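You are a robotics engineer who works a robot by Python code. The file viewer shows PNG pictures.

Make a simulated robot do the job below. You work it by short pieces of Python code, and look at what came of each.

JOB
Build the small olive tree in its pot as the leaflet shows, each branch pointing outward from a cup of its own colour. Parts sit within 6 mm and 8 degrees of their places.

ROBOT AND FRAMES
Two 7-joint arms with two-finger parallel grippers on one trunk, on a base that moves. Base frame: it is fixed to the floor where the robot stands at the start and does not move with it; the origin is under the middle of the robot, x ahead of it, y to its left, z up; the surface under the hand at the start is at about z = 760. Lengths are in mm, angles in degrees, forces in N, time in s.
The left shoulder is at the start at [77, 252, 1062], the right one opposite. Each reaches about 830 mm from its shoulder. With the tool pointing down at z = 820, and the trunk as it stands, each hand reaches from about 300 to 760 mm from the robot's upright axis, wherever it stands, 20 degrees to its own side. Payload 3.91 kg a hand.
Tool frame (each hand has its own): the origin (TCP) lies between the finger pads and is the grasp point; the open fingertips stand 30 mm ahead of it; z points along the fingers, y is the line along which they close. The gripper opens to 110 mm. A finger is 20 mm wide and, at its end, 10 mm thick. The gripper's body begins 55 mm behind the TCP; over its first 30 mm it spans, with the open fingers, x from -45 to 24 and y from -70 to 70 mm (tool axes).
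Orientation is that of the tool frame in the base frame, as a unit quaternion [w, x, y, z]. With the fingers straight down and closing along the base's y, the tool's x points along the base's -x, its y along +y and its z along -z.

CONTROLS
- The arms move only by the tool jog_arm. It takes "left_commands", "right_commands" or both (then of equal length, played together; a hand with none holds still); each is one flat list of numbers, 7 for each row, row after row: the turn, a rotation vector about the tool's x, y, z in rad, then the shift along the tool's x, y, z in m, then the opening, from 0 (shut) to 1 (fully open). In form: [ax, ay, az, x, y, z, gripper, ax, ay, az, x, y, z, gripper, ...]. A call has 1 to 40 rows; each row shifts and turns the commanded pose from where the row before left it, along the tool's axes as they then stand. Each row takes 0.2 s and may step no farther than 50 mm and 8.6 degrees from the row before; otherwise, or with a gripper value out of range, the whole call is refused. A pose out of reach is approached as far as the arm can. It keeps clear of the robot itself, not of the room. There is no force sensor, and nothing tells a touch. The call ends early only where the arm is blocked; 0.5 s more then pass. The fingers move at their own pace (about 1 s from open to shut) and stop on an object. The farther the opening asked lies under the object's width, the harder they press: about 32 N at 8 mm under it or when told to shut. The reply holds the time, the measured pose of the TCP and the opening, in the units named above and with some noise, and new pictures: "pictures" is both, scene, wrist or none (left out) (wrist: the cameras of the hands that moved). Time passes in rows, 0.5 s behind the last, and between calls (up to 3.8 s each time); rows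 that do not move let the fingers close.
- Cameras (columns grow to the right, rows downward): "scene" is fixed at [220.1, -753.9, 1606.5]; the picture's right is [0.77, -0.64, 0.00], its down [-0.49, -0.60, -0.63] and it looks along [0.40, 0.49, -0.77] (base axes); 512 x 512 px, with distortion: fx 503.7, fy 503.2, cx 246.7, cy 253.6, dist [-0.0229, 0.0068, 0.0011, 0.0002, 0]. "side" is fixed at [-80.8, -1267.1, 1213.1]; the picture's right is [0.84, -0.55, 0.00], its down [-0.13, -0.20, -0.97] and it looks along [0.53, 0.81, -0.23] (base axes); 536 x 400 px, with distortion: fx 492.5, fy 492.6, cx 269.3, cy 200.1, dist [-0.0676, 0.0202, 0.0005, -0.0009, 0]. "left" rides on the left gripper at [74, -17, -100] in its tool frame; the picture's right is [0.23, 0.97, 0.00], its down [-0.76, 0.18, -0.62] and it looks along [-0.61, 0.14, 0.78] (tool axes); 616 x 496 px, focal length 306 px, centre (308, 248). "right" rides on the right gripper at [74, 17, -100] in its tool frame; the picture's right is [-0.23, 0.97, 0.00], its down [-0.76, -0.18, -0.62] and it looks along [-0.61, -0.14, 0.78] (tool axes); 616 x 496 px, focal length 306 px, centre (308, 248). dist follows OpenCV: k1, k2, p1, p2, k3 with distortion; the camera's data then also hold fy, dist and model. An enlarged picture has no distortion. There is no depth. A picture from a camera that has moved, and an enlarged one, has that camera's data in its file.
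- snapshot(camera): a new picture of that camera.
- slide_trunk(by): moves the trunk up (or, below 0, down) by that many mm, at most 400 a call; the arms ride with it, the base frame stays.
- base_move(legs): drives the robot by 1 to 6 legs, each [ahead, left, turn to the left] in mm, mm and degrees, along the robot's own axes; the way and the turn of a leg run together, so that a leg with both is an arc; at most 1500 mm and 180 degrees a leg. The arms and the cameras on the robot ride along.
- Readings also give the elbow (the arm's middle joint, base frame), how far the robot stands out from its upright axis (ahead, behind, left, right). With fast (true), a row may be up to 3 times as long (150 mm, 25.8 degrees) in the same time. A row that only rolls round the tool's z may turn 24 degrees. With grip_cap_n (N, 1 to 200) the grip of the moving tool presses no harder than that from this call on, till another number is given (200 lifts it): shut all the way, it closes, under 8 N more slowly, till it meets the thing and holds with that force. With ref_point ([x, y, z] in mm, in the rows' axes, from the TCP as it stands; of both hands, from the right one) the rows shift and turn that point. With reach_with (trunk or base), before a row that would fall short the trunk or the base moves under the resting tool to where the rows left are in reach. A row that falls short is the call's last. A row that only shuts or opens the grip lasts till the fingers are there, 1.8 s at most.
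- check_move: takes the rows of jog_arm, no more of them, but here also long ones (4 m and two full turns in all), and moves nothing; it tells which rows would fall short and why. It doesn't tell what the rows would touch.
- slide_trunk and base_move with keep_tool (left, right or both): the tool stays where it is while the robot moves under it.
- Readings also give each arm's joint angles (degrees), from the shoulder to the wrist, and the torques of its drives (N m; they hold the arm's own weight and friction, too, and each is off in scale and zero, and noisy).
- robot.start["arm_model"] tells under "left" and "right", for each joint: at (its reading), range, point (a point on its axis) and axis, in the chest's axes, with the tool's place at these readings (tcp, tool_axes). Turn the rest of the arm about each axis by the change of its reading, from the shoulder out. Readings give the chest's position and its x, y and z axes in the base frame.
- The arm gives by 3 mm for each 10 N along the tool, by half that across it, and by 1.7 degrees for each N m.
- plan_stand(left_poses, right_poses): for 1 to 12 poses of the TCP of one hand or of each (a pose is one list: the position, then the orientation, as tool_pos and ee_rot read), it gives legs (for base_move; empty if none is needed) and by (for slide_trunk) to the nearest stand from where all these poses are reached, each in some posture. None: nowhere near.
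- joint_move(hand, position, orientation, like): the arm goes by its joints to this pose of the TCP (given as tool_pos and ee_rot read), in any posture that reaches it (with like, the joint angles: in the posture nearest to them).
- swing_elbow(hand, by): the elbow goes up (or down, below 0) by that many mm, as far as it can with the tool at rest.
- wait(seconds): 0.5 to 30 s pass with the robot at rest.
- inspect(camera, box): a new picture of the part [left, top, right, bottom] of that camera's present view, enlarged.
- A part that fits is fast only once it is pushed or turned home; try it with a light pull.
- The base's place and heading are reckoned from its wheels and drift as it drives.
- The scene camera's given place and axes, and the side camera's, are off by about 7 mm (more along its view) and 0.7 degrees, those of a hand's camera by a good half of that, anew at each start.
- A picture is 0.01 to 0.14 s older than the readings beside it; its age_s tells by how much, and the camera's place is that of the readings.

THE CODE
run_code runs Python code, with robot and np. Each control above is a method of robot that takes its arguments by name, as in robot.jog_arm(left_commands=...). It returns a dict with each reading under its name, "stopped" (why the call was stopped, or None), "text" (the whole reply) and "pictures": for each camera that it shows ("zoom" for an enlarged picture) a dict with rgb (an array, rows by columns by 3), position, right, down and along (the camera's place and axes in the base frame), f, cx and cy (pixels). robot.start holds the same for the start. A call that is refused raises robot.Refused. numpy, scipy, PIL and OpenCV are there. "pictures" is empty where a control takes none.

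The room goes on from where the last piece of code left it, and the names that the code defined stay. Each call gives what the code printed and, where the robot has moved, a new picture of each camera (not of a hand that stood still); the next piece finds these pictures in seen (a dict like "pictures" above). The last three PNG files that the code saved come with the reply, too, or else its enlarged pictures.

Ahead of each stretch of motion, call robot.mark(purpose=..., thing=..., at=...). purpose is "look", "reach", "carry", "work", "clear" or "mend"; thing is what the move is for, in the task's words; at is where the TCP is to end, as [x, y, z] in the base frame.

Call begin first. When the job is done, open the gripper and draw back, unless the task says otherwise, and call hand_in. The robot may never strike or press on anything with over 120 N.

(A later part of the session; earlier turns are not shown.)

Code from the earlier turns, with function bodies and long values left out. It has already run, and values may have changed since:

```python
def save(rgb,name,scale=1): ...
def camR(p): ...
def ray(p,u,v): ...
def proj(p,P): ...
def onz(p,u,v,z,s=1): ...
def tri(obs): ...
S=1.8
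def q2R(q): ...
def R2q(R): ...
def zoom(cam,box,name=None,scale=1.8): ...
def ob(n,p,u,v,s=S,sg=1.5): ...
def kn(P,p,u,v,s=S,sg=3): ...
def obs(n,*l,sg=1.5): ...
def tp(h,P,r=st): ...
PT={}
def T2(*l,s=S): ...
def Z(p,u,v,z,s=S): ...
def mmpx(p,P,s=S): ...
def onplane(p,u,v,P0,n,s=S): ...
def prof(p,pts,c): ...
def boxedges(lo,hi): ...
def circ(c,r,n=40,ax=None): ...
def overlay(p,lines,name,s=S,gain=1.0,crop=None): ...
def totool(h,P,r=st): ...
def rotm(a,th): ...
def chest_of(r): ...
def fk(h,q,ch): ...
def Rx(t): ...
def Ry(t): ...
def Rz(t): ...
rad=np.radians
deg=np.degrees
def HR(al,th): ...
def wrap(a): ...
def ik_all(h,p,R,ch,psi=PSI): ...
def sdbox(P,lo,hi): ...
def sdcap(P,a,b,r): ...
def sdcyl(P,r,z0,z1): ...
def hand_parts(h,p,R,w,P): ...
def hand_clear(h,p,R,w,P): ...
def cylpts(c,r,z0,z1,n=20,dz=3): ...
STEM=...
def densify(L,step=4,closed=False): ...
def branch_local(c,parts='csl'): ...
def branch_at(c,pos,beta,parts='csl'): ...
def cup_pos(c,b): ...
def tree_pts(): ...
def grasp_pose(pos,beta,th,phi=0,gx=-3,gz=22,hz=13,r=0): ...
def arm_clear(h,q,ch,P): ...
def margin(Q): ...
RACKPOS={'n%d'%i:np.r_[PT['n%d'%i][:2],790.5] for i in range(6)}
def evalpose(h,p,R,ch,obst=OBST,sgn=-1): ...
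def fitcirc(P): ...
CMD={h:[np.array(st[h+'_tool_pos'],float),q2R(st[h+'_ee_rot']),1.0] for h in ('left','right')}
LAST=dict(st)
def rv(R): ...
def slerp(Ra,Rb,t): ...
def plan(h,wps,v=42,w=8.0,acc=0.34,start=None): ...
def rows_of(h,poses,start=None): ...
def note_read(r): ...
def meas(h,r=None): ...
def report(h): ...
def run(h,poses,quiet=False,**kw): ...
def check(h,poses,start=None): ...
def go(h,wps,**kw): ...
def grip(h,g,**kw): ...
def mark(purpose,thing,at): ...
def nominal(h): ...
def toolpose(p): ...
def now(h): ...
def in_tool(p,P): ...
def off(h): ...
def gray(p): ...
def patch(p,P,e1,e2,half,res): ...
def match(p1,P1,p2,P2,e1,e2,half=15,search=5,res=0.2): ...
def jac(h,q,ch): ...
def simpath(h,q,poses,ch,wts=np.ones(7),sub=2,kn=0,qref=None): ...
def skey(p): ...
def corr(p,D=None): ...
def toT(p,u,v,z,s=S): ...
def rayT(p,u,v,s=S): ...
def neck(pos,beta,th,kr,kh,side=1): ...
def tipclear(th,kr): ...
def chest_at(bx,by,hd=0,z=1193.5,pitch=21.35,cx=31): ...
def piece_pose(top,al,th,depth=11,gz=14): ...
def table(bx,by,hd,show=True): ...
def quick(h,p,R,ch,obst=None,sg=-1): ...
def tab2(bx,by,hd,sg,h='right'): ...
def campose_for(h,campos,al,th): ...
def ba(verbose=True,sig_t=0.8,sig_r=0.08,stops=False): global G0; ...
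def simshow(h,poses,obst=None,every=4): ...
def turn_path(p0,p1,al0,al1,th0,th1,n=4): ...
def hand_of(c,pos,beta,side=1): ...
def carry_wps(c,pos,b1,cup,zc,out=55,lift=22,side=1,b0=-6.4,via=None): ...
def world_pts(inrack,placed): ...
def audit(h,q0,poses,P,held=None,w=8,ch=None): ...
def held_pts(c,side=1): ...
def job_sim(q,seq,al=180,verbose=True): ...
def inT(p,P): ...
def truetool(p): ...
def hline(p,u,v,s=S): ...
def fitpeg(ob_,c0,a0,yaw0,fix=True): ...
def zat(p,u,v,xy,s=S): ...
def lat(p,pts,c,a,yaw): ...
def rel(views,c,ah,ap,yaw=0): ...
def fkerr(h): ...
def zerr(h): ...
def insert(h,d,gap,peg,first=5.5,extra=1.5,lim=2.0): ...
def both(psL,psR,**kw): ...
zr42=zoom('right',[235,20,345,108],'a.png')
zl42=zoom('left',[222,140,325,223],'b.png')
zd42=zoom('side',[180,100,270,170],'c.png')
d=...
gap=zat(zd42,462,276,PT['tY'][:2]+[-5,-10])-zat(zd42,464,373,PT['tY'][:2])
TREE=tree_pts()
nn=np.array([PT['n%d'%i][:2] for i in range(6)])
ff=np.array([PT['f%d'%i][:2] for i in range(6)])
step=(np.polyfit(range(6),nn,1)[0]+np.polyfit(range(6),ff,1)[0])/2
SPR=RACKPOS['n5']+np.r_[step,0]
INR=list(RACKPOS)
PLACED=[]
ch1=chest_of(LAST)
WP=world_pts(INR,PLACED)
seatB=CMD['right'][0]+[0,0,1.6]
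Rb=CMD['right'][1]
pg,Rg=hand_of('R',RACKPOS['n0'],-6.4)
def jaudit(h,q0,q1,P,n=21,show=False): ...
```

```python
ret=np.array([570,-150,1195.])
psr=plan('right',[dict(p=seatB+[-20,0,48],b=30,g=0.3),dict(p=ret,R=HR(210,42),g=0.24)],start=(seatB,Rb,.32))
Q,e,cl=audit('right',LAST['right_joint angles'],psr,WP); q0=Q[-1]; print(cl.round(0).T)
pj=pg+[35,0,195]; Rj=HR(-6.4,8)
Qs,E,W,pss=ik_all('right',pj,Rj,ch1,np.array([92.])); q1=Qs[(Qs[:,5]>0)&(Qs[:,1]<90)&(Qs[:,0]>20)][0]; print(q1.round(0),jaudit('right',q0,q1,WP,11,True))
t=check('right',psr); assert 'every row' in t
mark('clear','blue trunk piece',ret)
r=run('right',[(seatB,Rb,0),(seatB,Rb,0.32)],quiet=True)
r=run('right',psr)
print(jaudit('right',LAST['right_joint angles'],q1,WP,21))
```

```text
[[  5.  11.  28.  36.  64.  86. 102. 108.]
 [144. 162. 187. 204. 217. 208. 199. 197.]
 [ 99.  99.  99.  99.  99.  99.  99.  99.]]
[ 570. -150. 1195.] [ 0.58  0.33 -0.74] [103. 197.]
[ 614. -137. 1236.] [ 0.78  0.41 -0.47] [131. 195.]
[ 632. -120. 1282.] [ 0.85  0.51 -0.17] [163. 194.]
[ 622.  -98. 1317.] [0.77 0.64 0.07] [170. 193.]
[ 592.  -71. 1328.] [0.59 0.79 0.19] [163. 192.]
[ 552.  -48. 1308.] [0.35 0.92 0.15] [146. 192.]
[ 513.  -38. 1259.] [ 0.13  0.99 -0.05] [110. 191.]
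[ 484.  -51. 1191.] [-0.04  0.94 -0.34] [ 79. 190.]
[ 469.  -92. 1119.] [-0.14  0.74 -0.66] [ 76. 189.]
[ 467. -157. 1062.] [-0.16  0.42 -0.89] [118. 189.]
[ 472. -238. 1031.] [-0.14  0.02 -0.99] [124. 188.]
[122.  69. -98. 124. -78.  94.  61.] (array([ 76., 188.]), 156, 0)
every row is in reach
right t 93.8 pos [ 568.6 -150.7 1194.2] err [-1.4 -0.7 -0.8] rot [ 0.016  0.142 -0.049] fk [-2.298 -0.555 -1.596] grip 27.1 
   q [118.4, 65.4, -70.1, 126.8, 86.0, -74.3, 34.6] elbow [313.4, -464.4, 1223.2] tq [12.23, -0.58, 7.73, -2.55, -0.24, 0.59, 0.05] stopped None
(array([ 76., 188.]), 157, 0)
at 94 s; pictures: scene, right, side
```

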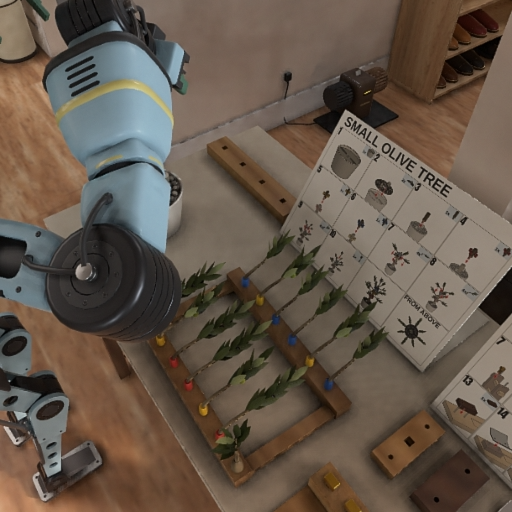

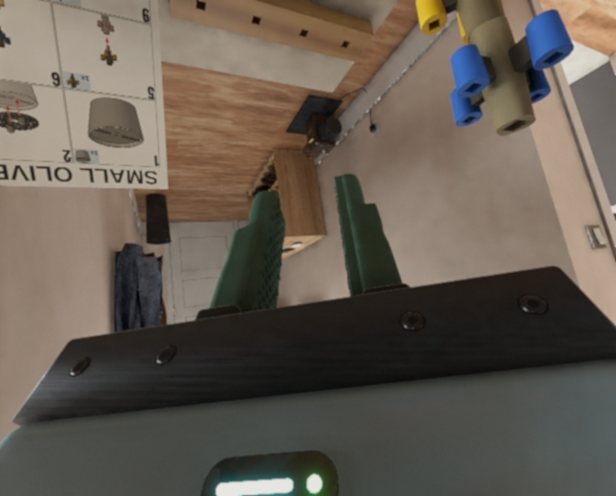

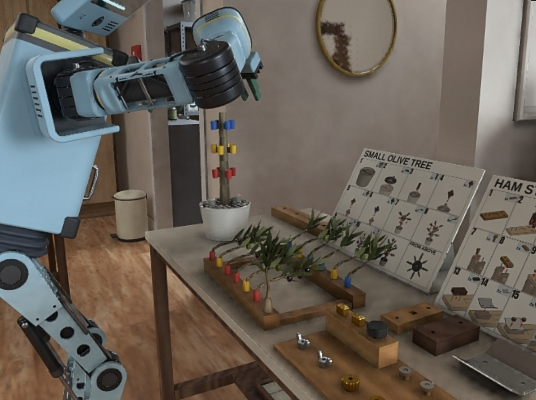

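```python
zr44=zoom('right',[410,0,590,145],'b.png'); zl44=zoom('left',[215,160,330,252],'c.png'); zd44=zoom('side',[180,100,270,170])
mark('reach','first red branch',pg)
r=robot.joint_move(hand='right',position=[float(x) for x in pj],orientation=R2q(Rj),like=[float(x) for x in q1]); note_read(r)
CMD['right']=[pj,Rj,CMD['right'][2]]; report('right')
ps=plan('right',[dict(p=pg-85*Rg[:,2]+[0,0,10],R=Rg,b=45),dict(p=pg-30*Rg[:,2],g=0.22)])
Q,e,cl=audit('right',LAST['right_joint angles'],ps,WP); print(e.max(0),cl.round(0).T,Q[-1].round(0))
t=check('right',ps)
if 'every row' in t and cl[:,1].min()>30 and cl[:,0].min()>5: r=run('right',ps)
zr45=zoom('right',[200,60,420,240],'a.png')
```

```text
right t 98.7 pos [ 472.  -240.9 1031.2] err [-0.185 -2.492  0.226] rot [-0.2    0.052  0.208] fk [-0.54  -0.589 -0.473] grip 27.1 
   q [122.0, 69.4, -97.4, 124.1, -78.0, 94.4, 61.1] elbow [297.8, -474.0, 1214.8] tq [11.71, -2.02, 7.45, -1.32, 0.15, 0.28, 0.13] stopped None
[0. 0.] [[120. 104.  78.  52.  34.  26.  15.  13.]
 [185. 177. 161. 148. 145. 119. 102.  96.]
 [ 99.  99.  99.  99.  99.  99.  99.  99.]] [ 102.   60. -108.  107.  -78.   84.   51.]
every row is in reach
right t 100.7 pos [ 451.2 -241.4  861.8] err [-0.439 -1.371 -0.413] rot [-0.183  0.112  0.176] fk [-0.446 -1.06  -1.741] grip 25.1 
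   q [100.1, 60.3, -105.3, 106.8, -79.2, 85.9, 50.8] elbow [337.7, -448.0, 1146.7] tq [13.58, 2.38, 7.23, 0.79, 0.33, 0.38, 0.15] stopped None
at 101 s; pictures: scene, right, side, b.png, c.png, a.png
```

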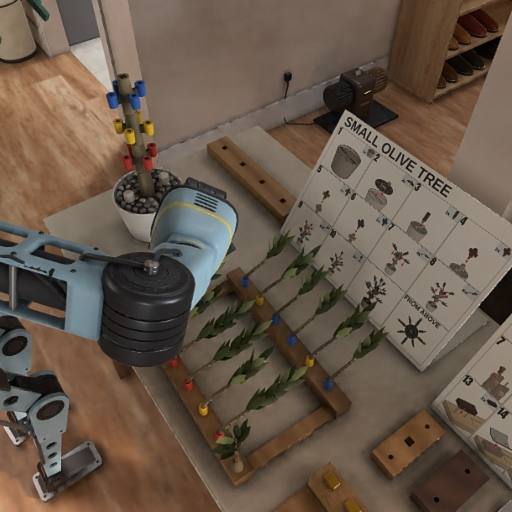

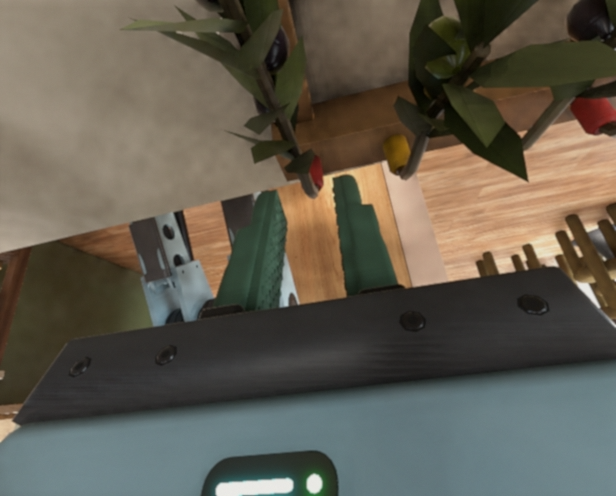

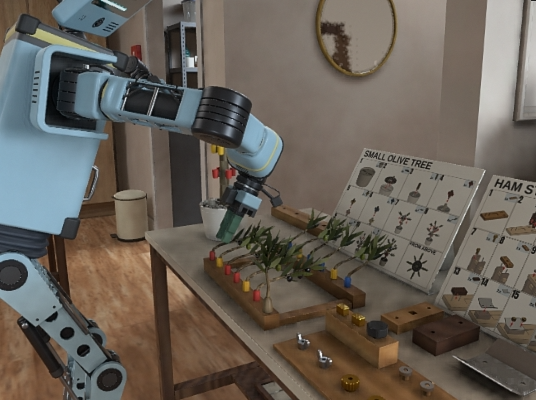

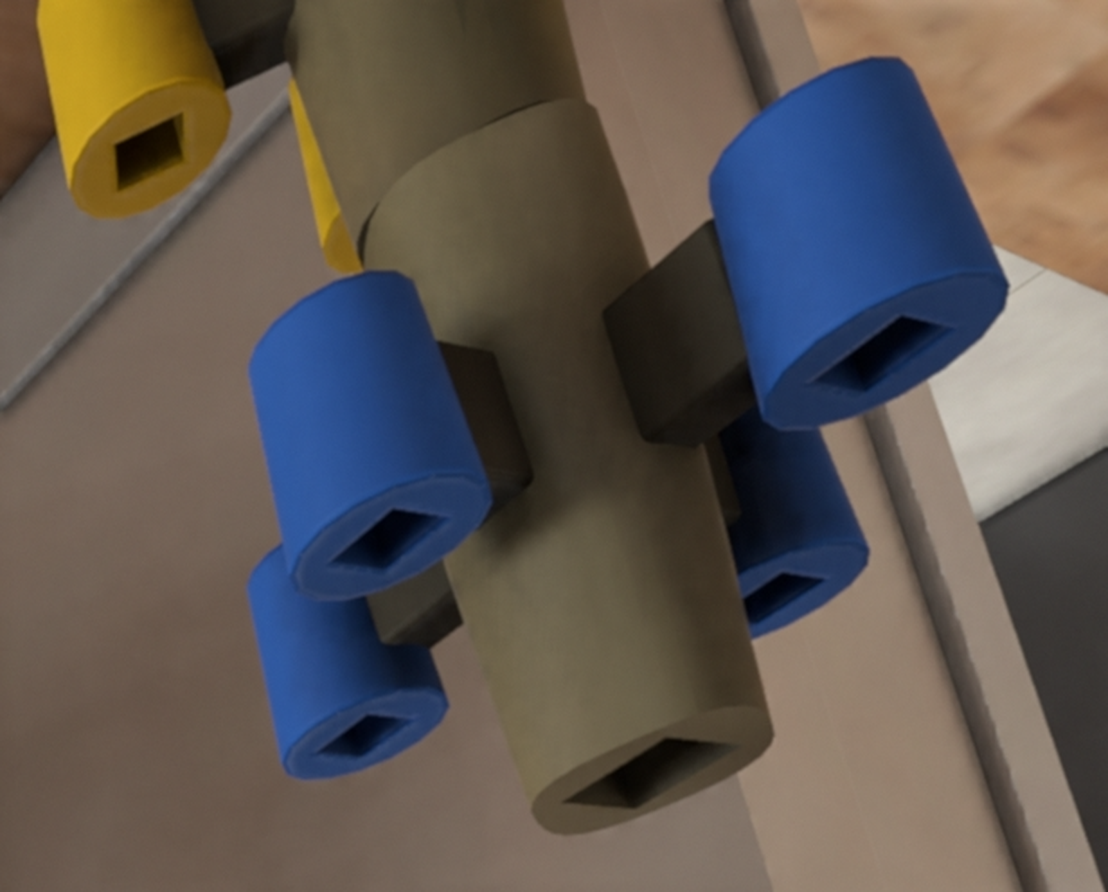

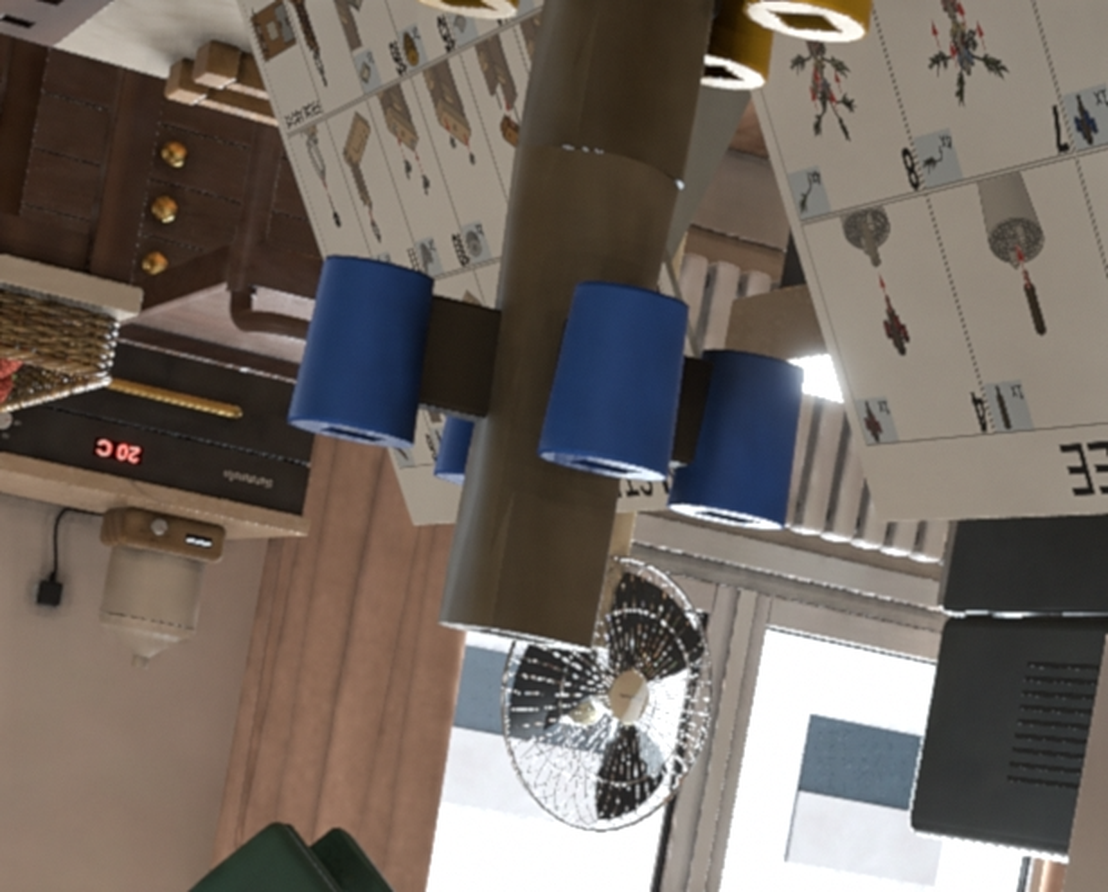

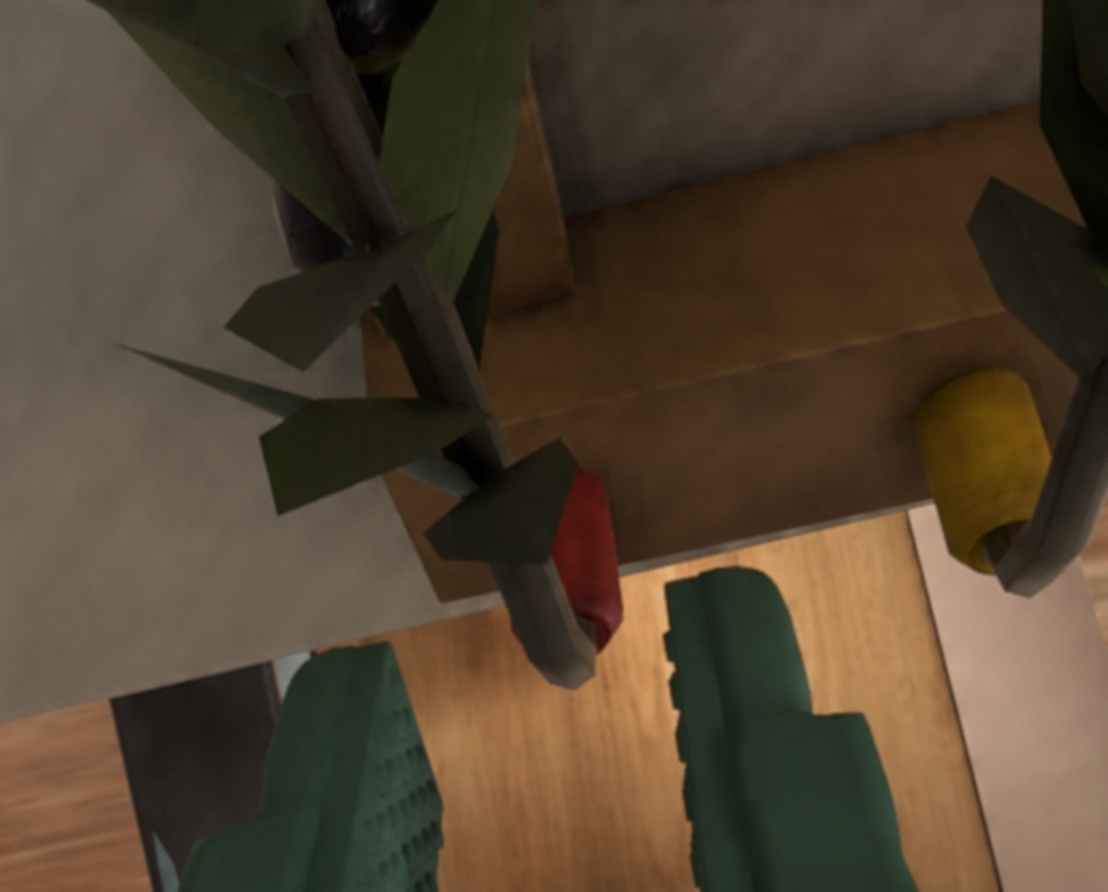

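```python
def fingerlines(p,R,w):
    L=[]
    for s in (1,-1): L+=[(e@R.T+p,'cyan') for e in boxedges((-10,s*w/2,3),(10,s*(w/2+10),30))]
    return L
def branchlines(c,pos,beta,peg=0,col='yellow'):
    Rb_=Rz(rad(beta)); s=np.array(STEM[c],float)
    L=[(circ(pos+[0,0,z],7),col) for z in (0,19)]+[(np.c_[s[:,0],0*s[:,0],s[:,1]]@Rb_.T+pos,col)]
    if peg: L+=[(e@Rb_.T+pos,'lime') for e in boxedges((-3.2,-3.2,-peg),(3.2,3.2,0))]
    return L
zd45=zoom('side',[180,205,270,272]); zl45=zoom('left',[160,10,263,93]); zs45=zoom('scene',[75,65,185,175],'c.png')
pt,Rt=truetool(zr45); L=fingerlines(pt,Rt,25.1)+branchlines('R',RACKPOS['n0'],-6.5)+branchlines('Y',RACKPOS['n1'],-6.5)
overlay(zd45,L,'a.png',gain=1.4); overlay(zr45,L+[(np.array([PT['k3'],PT['k4'],PT['k2'],PT['k1'],PT['k3']]),'white')],'b.png',gain=1.6); save(zs45['rgb'],'c.png',1.8)
print(pt-CMD['right'][0])
```

```text
[ 0.81  -0.181 -1.196]
at 101 s; pictures: a.png, b.png, c.png
```

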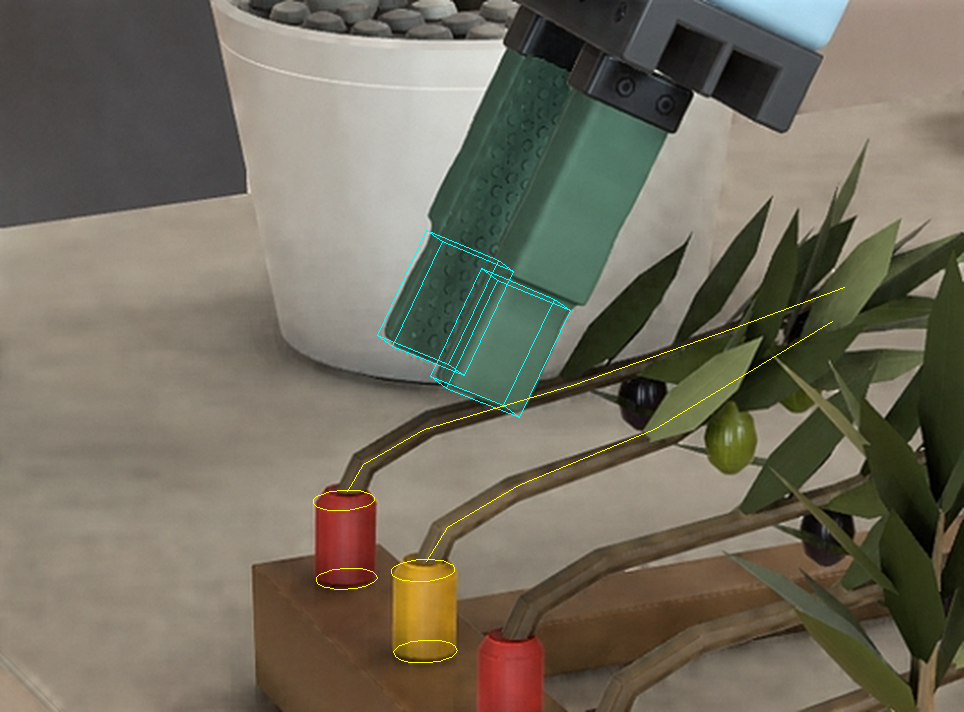

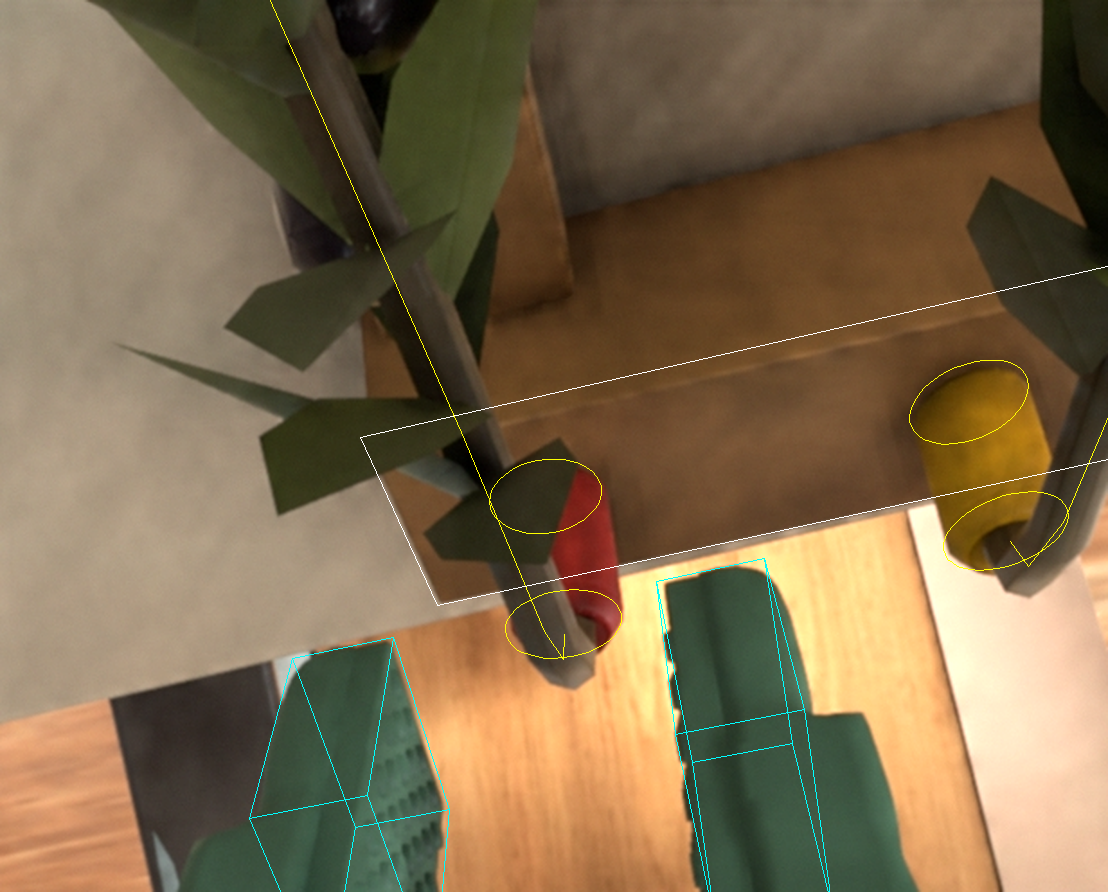

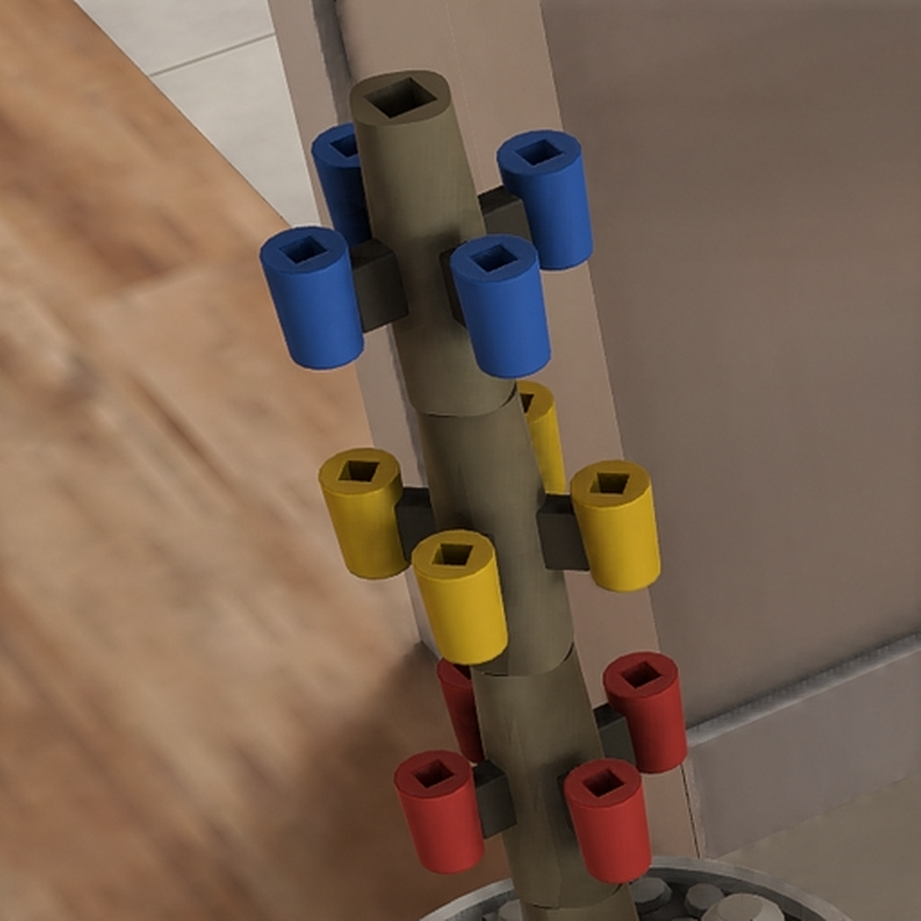

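```python
STEM={'R':[(0.5,22),(4,29),(20,35),(57,40),(98,48),(127,54)],'Y':[(0.5,22),(4.5,29),(23,36),(56,44),(100,63)],'B':[(0.5,22),(4,29),(51,50),(72,71)]}
obs('tB',(zs45,401,98),(zr44,652,773)); obs('B0',(zs45,541,152),(zr44,365,735),(zl44,726,517)); obs('B180',(zs45,303,250),(zr44,879,354),(zl44,351,434)); obs('B270',(zs45,494,258),(zr44,389,539)); obs('B90',(zl44,604,466),(zr44,775,598))
obs('R0',(zs45,641,675)); obs('R180',(zs45,433,774)); obs('R270',(zs45,603,782)); obs('Y315',(zs45,611,484),(zr44,149,152)); obs('Y225',(zs45,453,555)); obs('Y135',(zs45,359,471))
obs('k3',(zr45,441,603)); obs('n1',(zr45,990,471),sg=4)
sd=ba(verbose=False)
for n in ('tB','B0','B90','B180','B270','R0'): print(n,PT[n].round(2),(PT[n]-PT['pot']).round(2))
def stemfit(p,pts,c,pos,beta):
    s=densify(STEM[c],0.5); out=[]
    er=Rz(rad(beta))[:,0]; et=Rz(rad(beta))[:,1]; pc=corr(p)
    for u,v,rmin,rmax in pts:
        o,d=ray(pc,u/S,v/S); o2=np.array([(o-pos)@er,o[2]-pos[2]]); d2=np.array([d@er,d[2]])
        ss=s[(s[:,0]>=rmin)&(s[:,0]<=rmax)]; t=(ss-o2)@d2/(d2@d2); e=np.linalg.norm(o2+t[:,None]*d2-ss,axis=1); i=e.argmin()
        out.append((ss[i,0],(o+t[i]*d-pos)@et,e[i]))
    return np.array(out)
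f=stemfit(zr45,[(570,668,3,6),(522,570,25,90),(437,320,60,130),(322,50,60,130)],'R',RACKPOS['n0'],-6.5); print(f.round(2))
pt,Rt=truetool(zr45); print('true-cmd',pt-CMD['right'][0],'collar in tool',inT(zr45,RACKPOS['n0']),'wanted',(RACKPOS['n0']-pg)@Rg)
```

```text
tB [ 573.19    3.45 1128.68] [ -0.38   0.   278.89]
B0 [ 601.81    2.85 1105.12] [ 28.25  -0.6  255.34]
B90 [ 572.72   32.33 1105.2 ] [ -0.85  28.88 255.42]
B180 [ 544.1     2.32 1105.17] [-29.47  -1.14 255.39]
B270 [ 573.01  -26.03 1105.11] [ -0.56 -29.49 255.33]
R0 [601.95   3.17 965.51] [ 28.38  -0.28 115.73]
[[ 3.3   0.02  0.1 ]
 [36.5  -0.28  0.11]
 [73.8  -1.61  0.06]
 [98.49 -1.48  0.1 ]]
true-cmd [ 0.817  0.147 -0.88 ] collar in tool [-0.748 -0.01  82.35 ] wanted [ 0.315  0.    52.733]
at 101 s; pictures: none, as the robot has not moved
```

```python
p,R=CMD['right'][0].copy(),CMD['right'][1]
mv=inT(zr45,RACKPOS['n0'])-(RACKPOS['n0']-pg)@Rg
ps=plan('right',[dict(p=p+R@mv+[0,0,0.4],g=0.16)],v=18)
r=run('right',ps+[(ps[-1][0],ps[-1][1],0)])
zr46=zoom('right',[200,60,420,240],'a.png'); zd46=zoom('side',[180,205,270,272],'b.png'); zl46=zoom('left',[140,0,243,83],'c.png')
```

```text
right t 102.6 pos [ 436.7 -238.9  837.2] err [ 0.252 -0.585 -0.025] rot [-0.044  0.104  0.258] fk [-0.093 -0.506 -1.036] grip 5.5 
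   q [97.1, 60.4, -106.3, 107.7, -81.7, 82.7, 51.4] elbow [337.5, -448.7, 1139.9] tq [12.88, 2.45, 7.06, 0.94, 0.4, 0.49, 0.07] stopped None
at 103 s; pictures: scene, right, side, a.png, b.png, c.png
```

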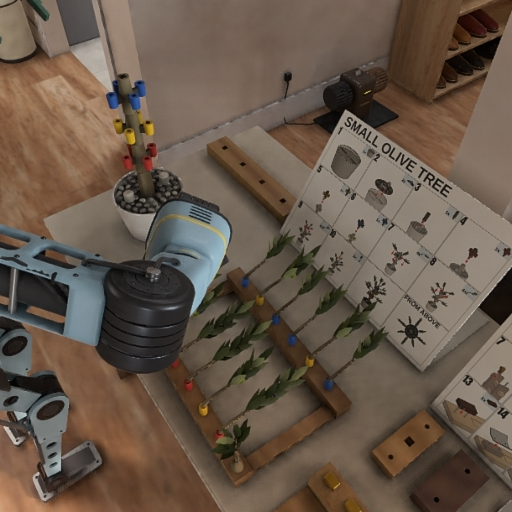

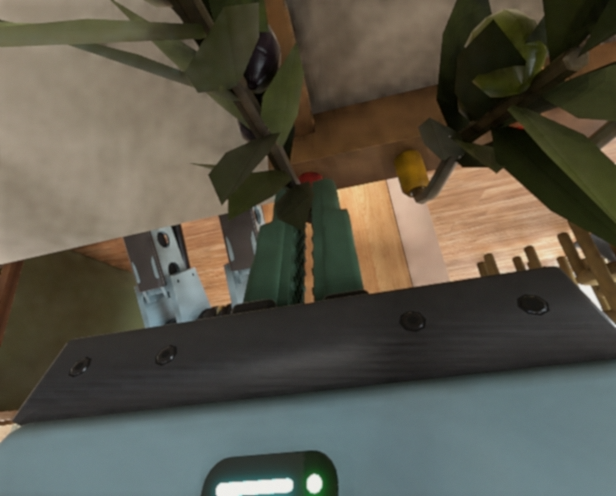

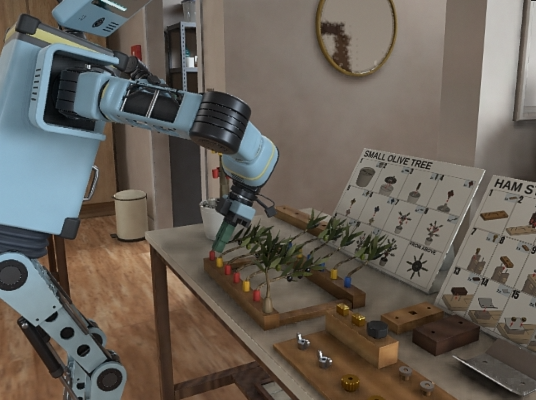

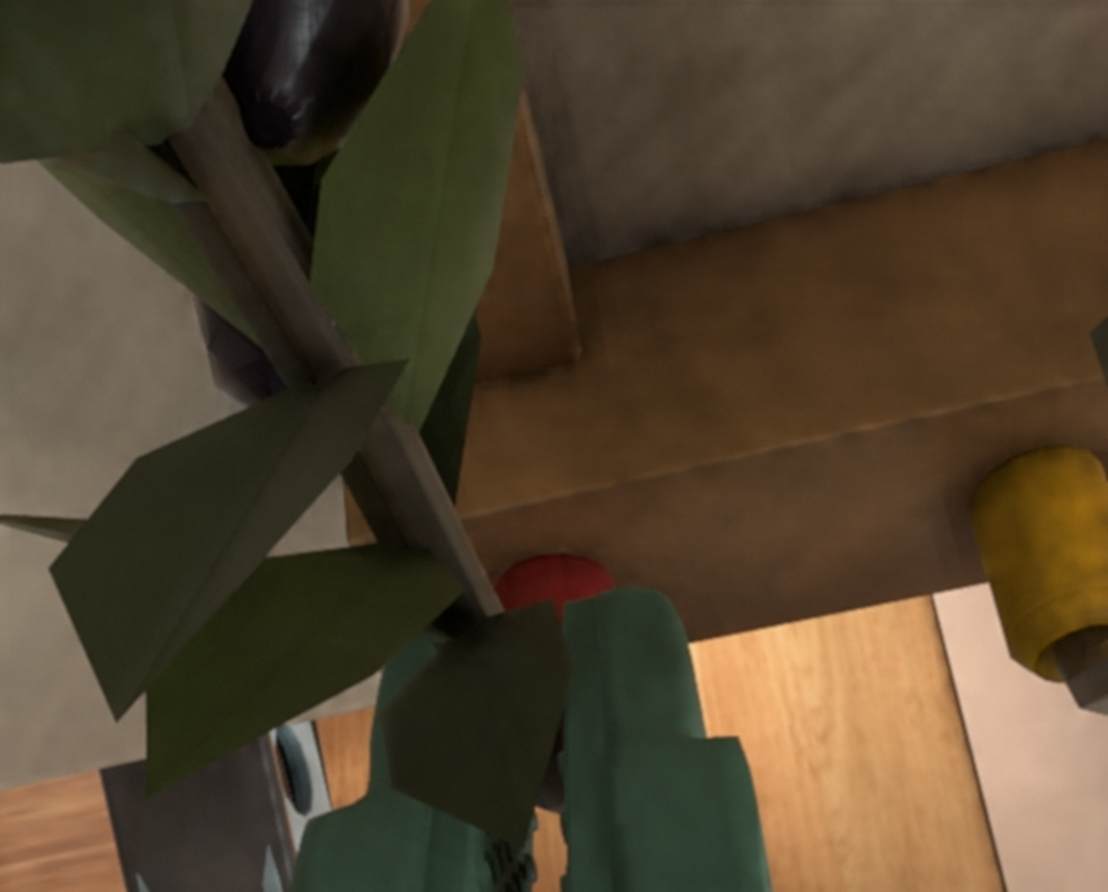

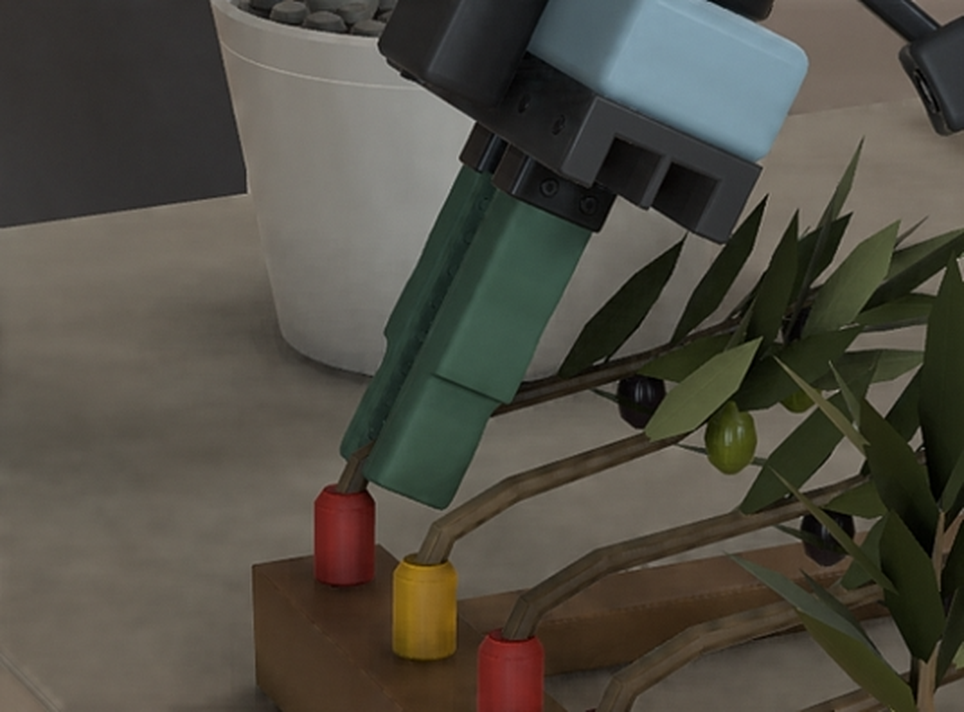

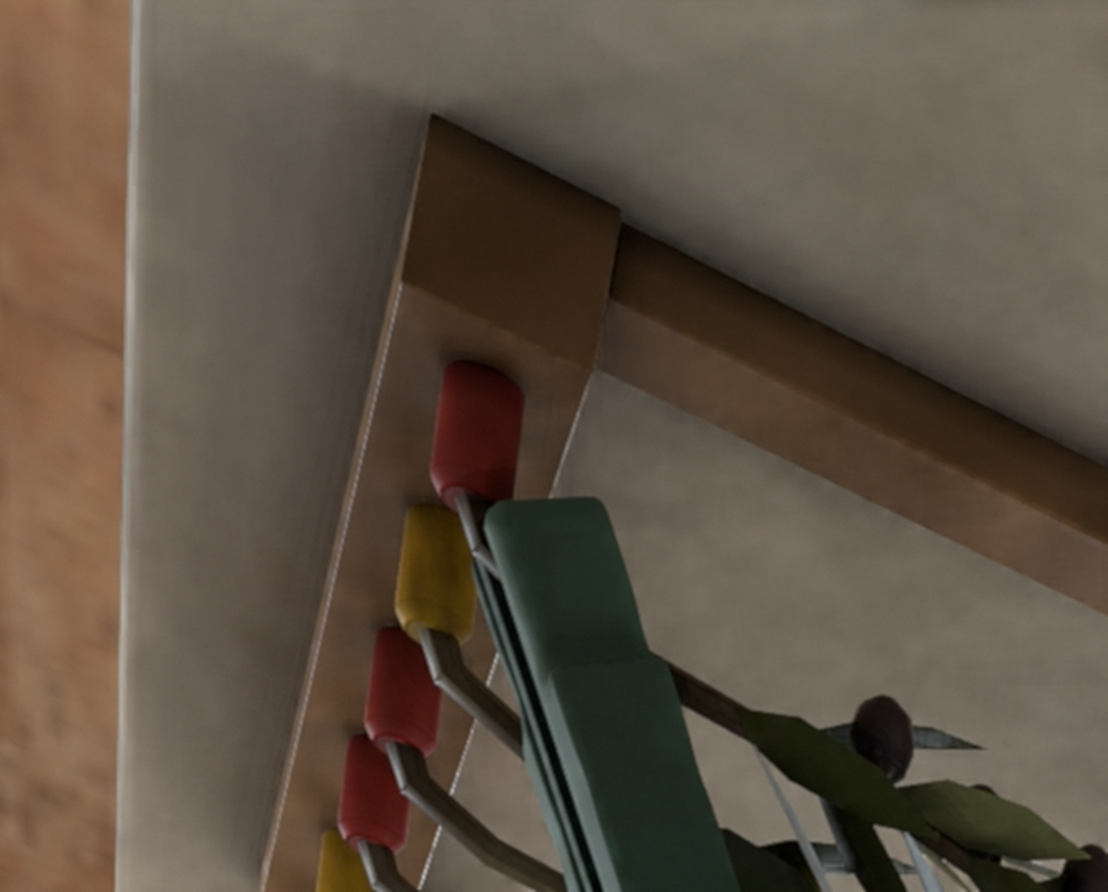

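```python
obs('k3',(zl46,401,283)); obs('k4',(zl46,594,370)); obs('n0',(zl46,477,432),sg=3)
INR.remove('n0'); WP=world_pts(INR,PLACED)
GRAB=dict(p=CMD['right'][0].copy(),R=CMD['right'][1].copy(),pos=RACKPOS['n0'].copy(),beta=-6.5)
def carried(pos,beta):
    Rr_=Rz(rad(beta-GRAB['beta'])); return dict(p=np.array(pos,float)+Rr_@(GRAB['p']-GRAB['pos']),R=Rr_@GRAB['R'])
def heldpts(c,peg=18): return (np.r_[branch_at(c,GRAB['pos'],GRAB['beta'])[::2],cylpts(GRAB['pos'],4,GRAB['pos'][2]-peg,GRAB['pos'][2],4,6)]-GRAB['p'])@GRAB['R']
def ev(b): return np.array([np.cos(rad(b)),np.sin(rad(b)),0])
def tryit(wps,c=None,h='right',show=True,**kw):
    ps=plan(h,wps,**kw); Q,e,cl=audit(h,LAST[h+'_joint angles'],ps,WP,heldpts(c) if c else None,w=5.5)
    if show:
        print(len(ps),'rows; err',e.max(0).round(1),'end q',Q[-1].round(0),'elbow',fk(h,Q[-1],ch1)[2][3].round(0),'min margin',margin(Q).min().round(0))
        print(cl.round(0).T.astype(int))
    return ps,Q,e,cl
cup=PT['R0'].copy(); P0=GRAB['pos']
wps=[dict(carried(P0+[0,0,26],-6.5),b=0,v=18),dict(carried(P0+[10,0,170],-6.5),b=70),dict(carried(cup+[48,-85,35],-3),b=55),dict(carried(cup+[26,0,26],0))]
ps,Q,e,cl=tryit(wps,'R'); check('right',ps)
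ps2=plan('right',[dict(carried(cup+[0,0,22],0),b=0),dict(carried(cup,0))],start=ps[-1]); Q2,e2_,cl2=audit('right',Q[-1],ps2,WP,None,5.5); print(Q2[-1].round(0),e2_.max(0),cl2.round(0).T); check('right',ps+ps2)
Qs,E,W,pss=ik_all('right',ps2[-1][0],ps2[-1][1],ch1,np.arange(60,160,10.)); k=(Qs[:,5]>0)
for a,q,el in zip(pss[k],Qs[k],E[k]): print(a,q.round(0),el.round(0),round(arm_clear('right',q,ch1,WP)))
```

```text
16 rows; err [0. 0.] end q [114.   4. -95.  43. -65. 111.  42.] elbow [ 487. -166. 1208.] min margin 2.0
[[ 15  29  45  66  87 107 124 102  77  59  62  62  46  33  28  28]
 [ 75  91 113 143 152 149 136 120 113 114 121 124 101  78  65  61]
 [ 12  12  12  29  64  98 110 123 120 101  82  66  45  25  21  19]]
every row is in reach
[112.  10. -95.  56. -65. 106.  49.] [0. 0.] [[22.  6.  5.  7.]
 [61. 58. 50. 47.]
 [99. 99. 99. 99.]]
every row is in reach
80.0 [105.   9. -81.  56. -77. 113.  52.] [ 485. -198. 1164.] 40
90.0 [110.  10. -90.  56. -69. 108.  50.] [ 486. -199. 1185.] 45
100.0 [ 114.    9. -100.   56.  -61.  104.   48.] [ 486. -197. 1207.] 49
110.0 [ 119.    8. -110.   56.  -53.  100.   45.] [ 485. -192. 1228.] 52
120.0 [ 123.    6. -119.   56.  -44.   96.   42.] [ 483. -183. 1247.] 54
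130.0 [ 126.    4. -128.   56.  -36.   93.   38.] [ 479. -171. 1265.] 56
140.0 [ 130.    1. -137.   56.  -27.   91.   34.] [ 475. -157. 1280.] 57
150.0 [ 133.   -3. -146.   56.  -19.   89.   29.] [ 470. -140. 1293.] 56
at 103 s; pictures: scene, side
```

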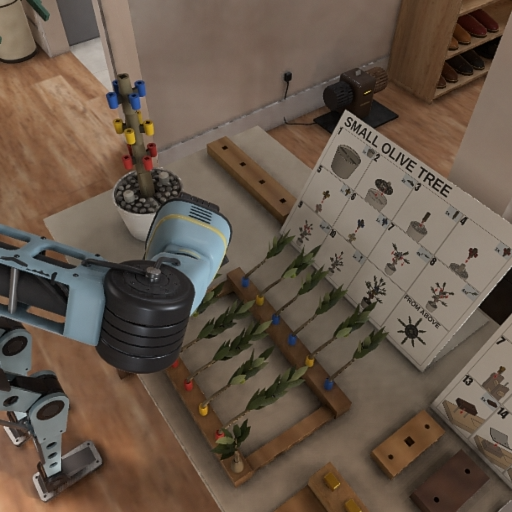

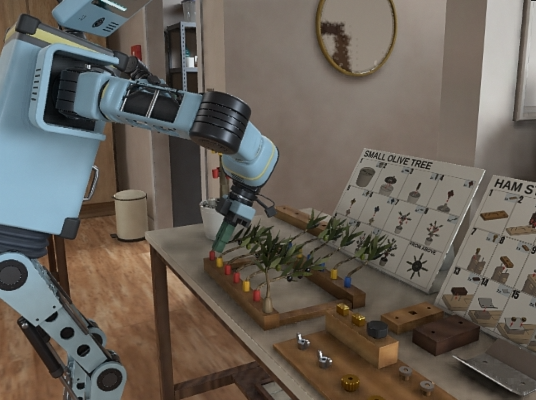

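```python
mark('carry','first red branch',carried(cup,0)['p'])
r=run('right',ps)
def zoomat(cam,P,name=None,k=6.0,scale=1.8):
    p=dict(robot.snapshot(camera=cam)['pictures'][cam],cam=cam); uv=proj(corr(p),np.array(P,float)); H,W=p['rgb'].shape[:2]; w,h=W/k,H/k
    x=np.clip(uv[0]-w/2,0,W-w); y=np.clip(uv[1]-h/2,0,H-h); return zoom(cam,[x,y,x+w,y+h],name,scale)
zr47=zoomat('right',cup+[13,0,10],'a.png',4); zl47=zoomat('left',cup+[13,0,20],'b.png'); zd47=zoomat('side',cup+[13,0,30],'c.png')
```

```text
right t 106.3 pos [ 652.4    4.2 1040.1] err [-0.097  0.98   1.063] rot [-0.029 -0.038 -0.211] fk [-0.349  0.926  0.767] grip 5.5 
   q [115.0, 4.0, -97.9, 43.3, -62.6, 110.2, 42.1] elbow [487.0, -165.6, 1208.7] tq [21.75, 1.03, 6.06, -1.12, 0.35, 0.42, 0.13] stopped None
at 106 s; pictures: scene, right, side, a.png, b.png, c.png
```

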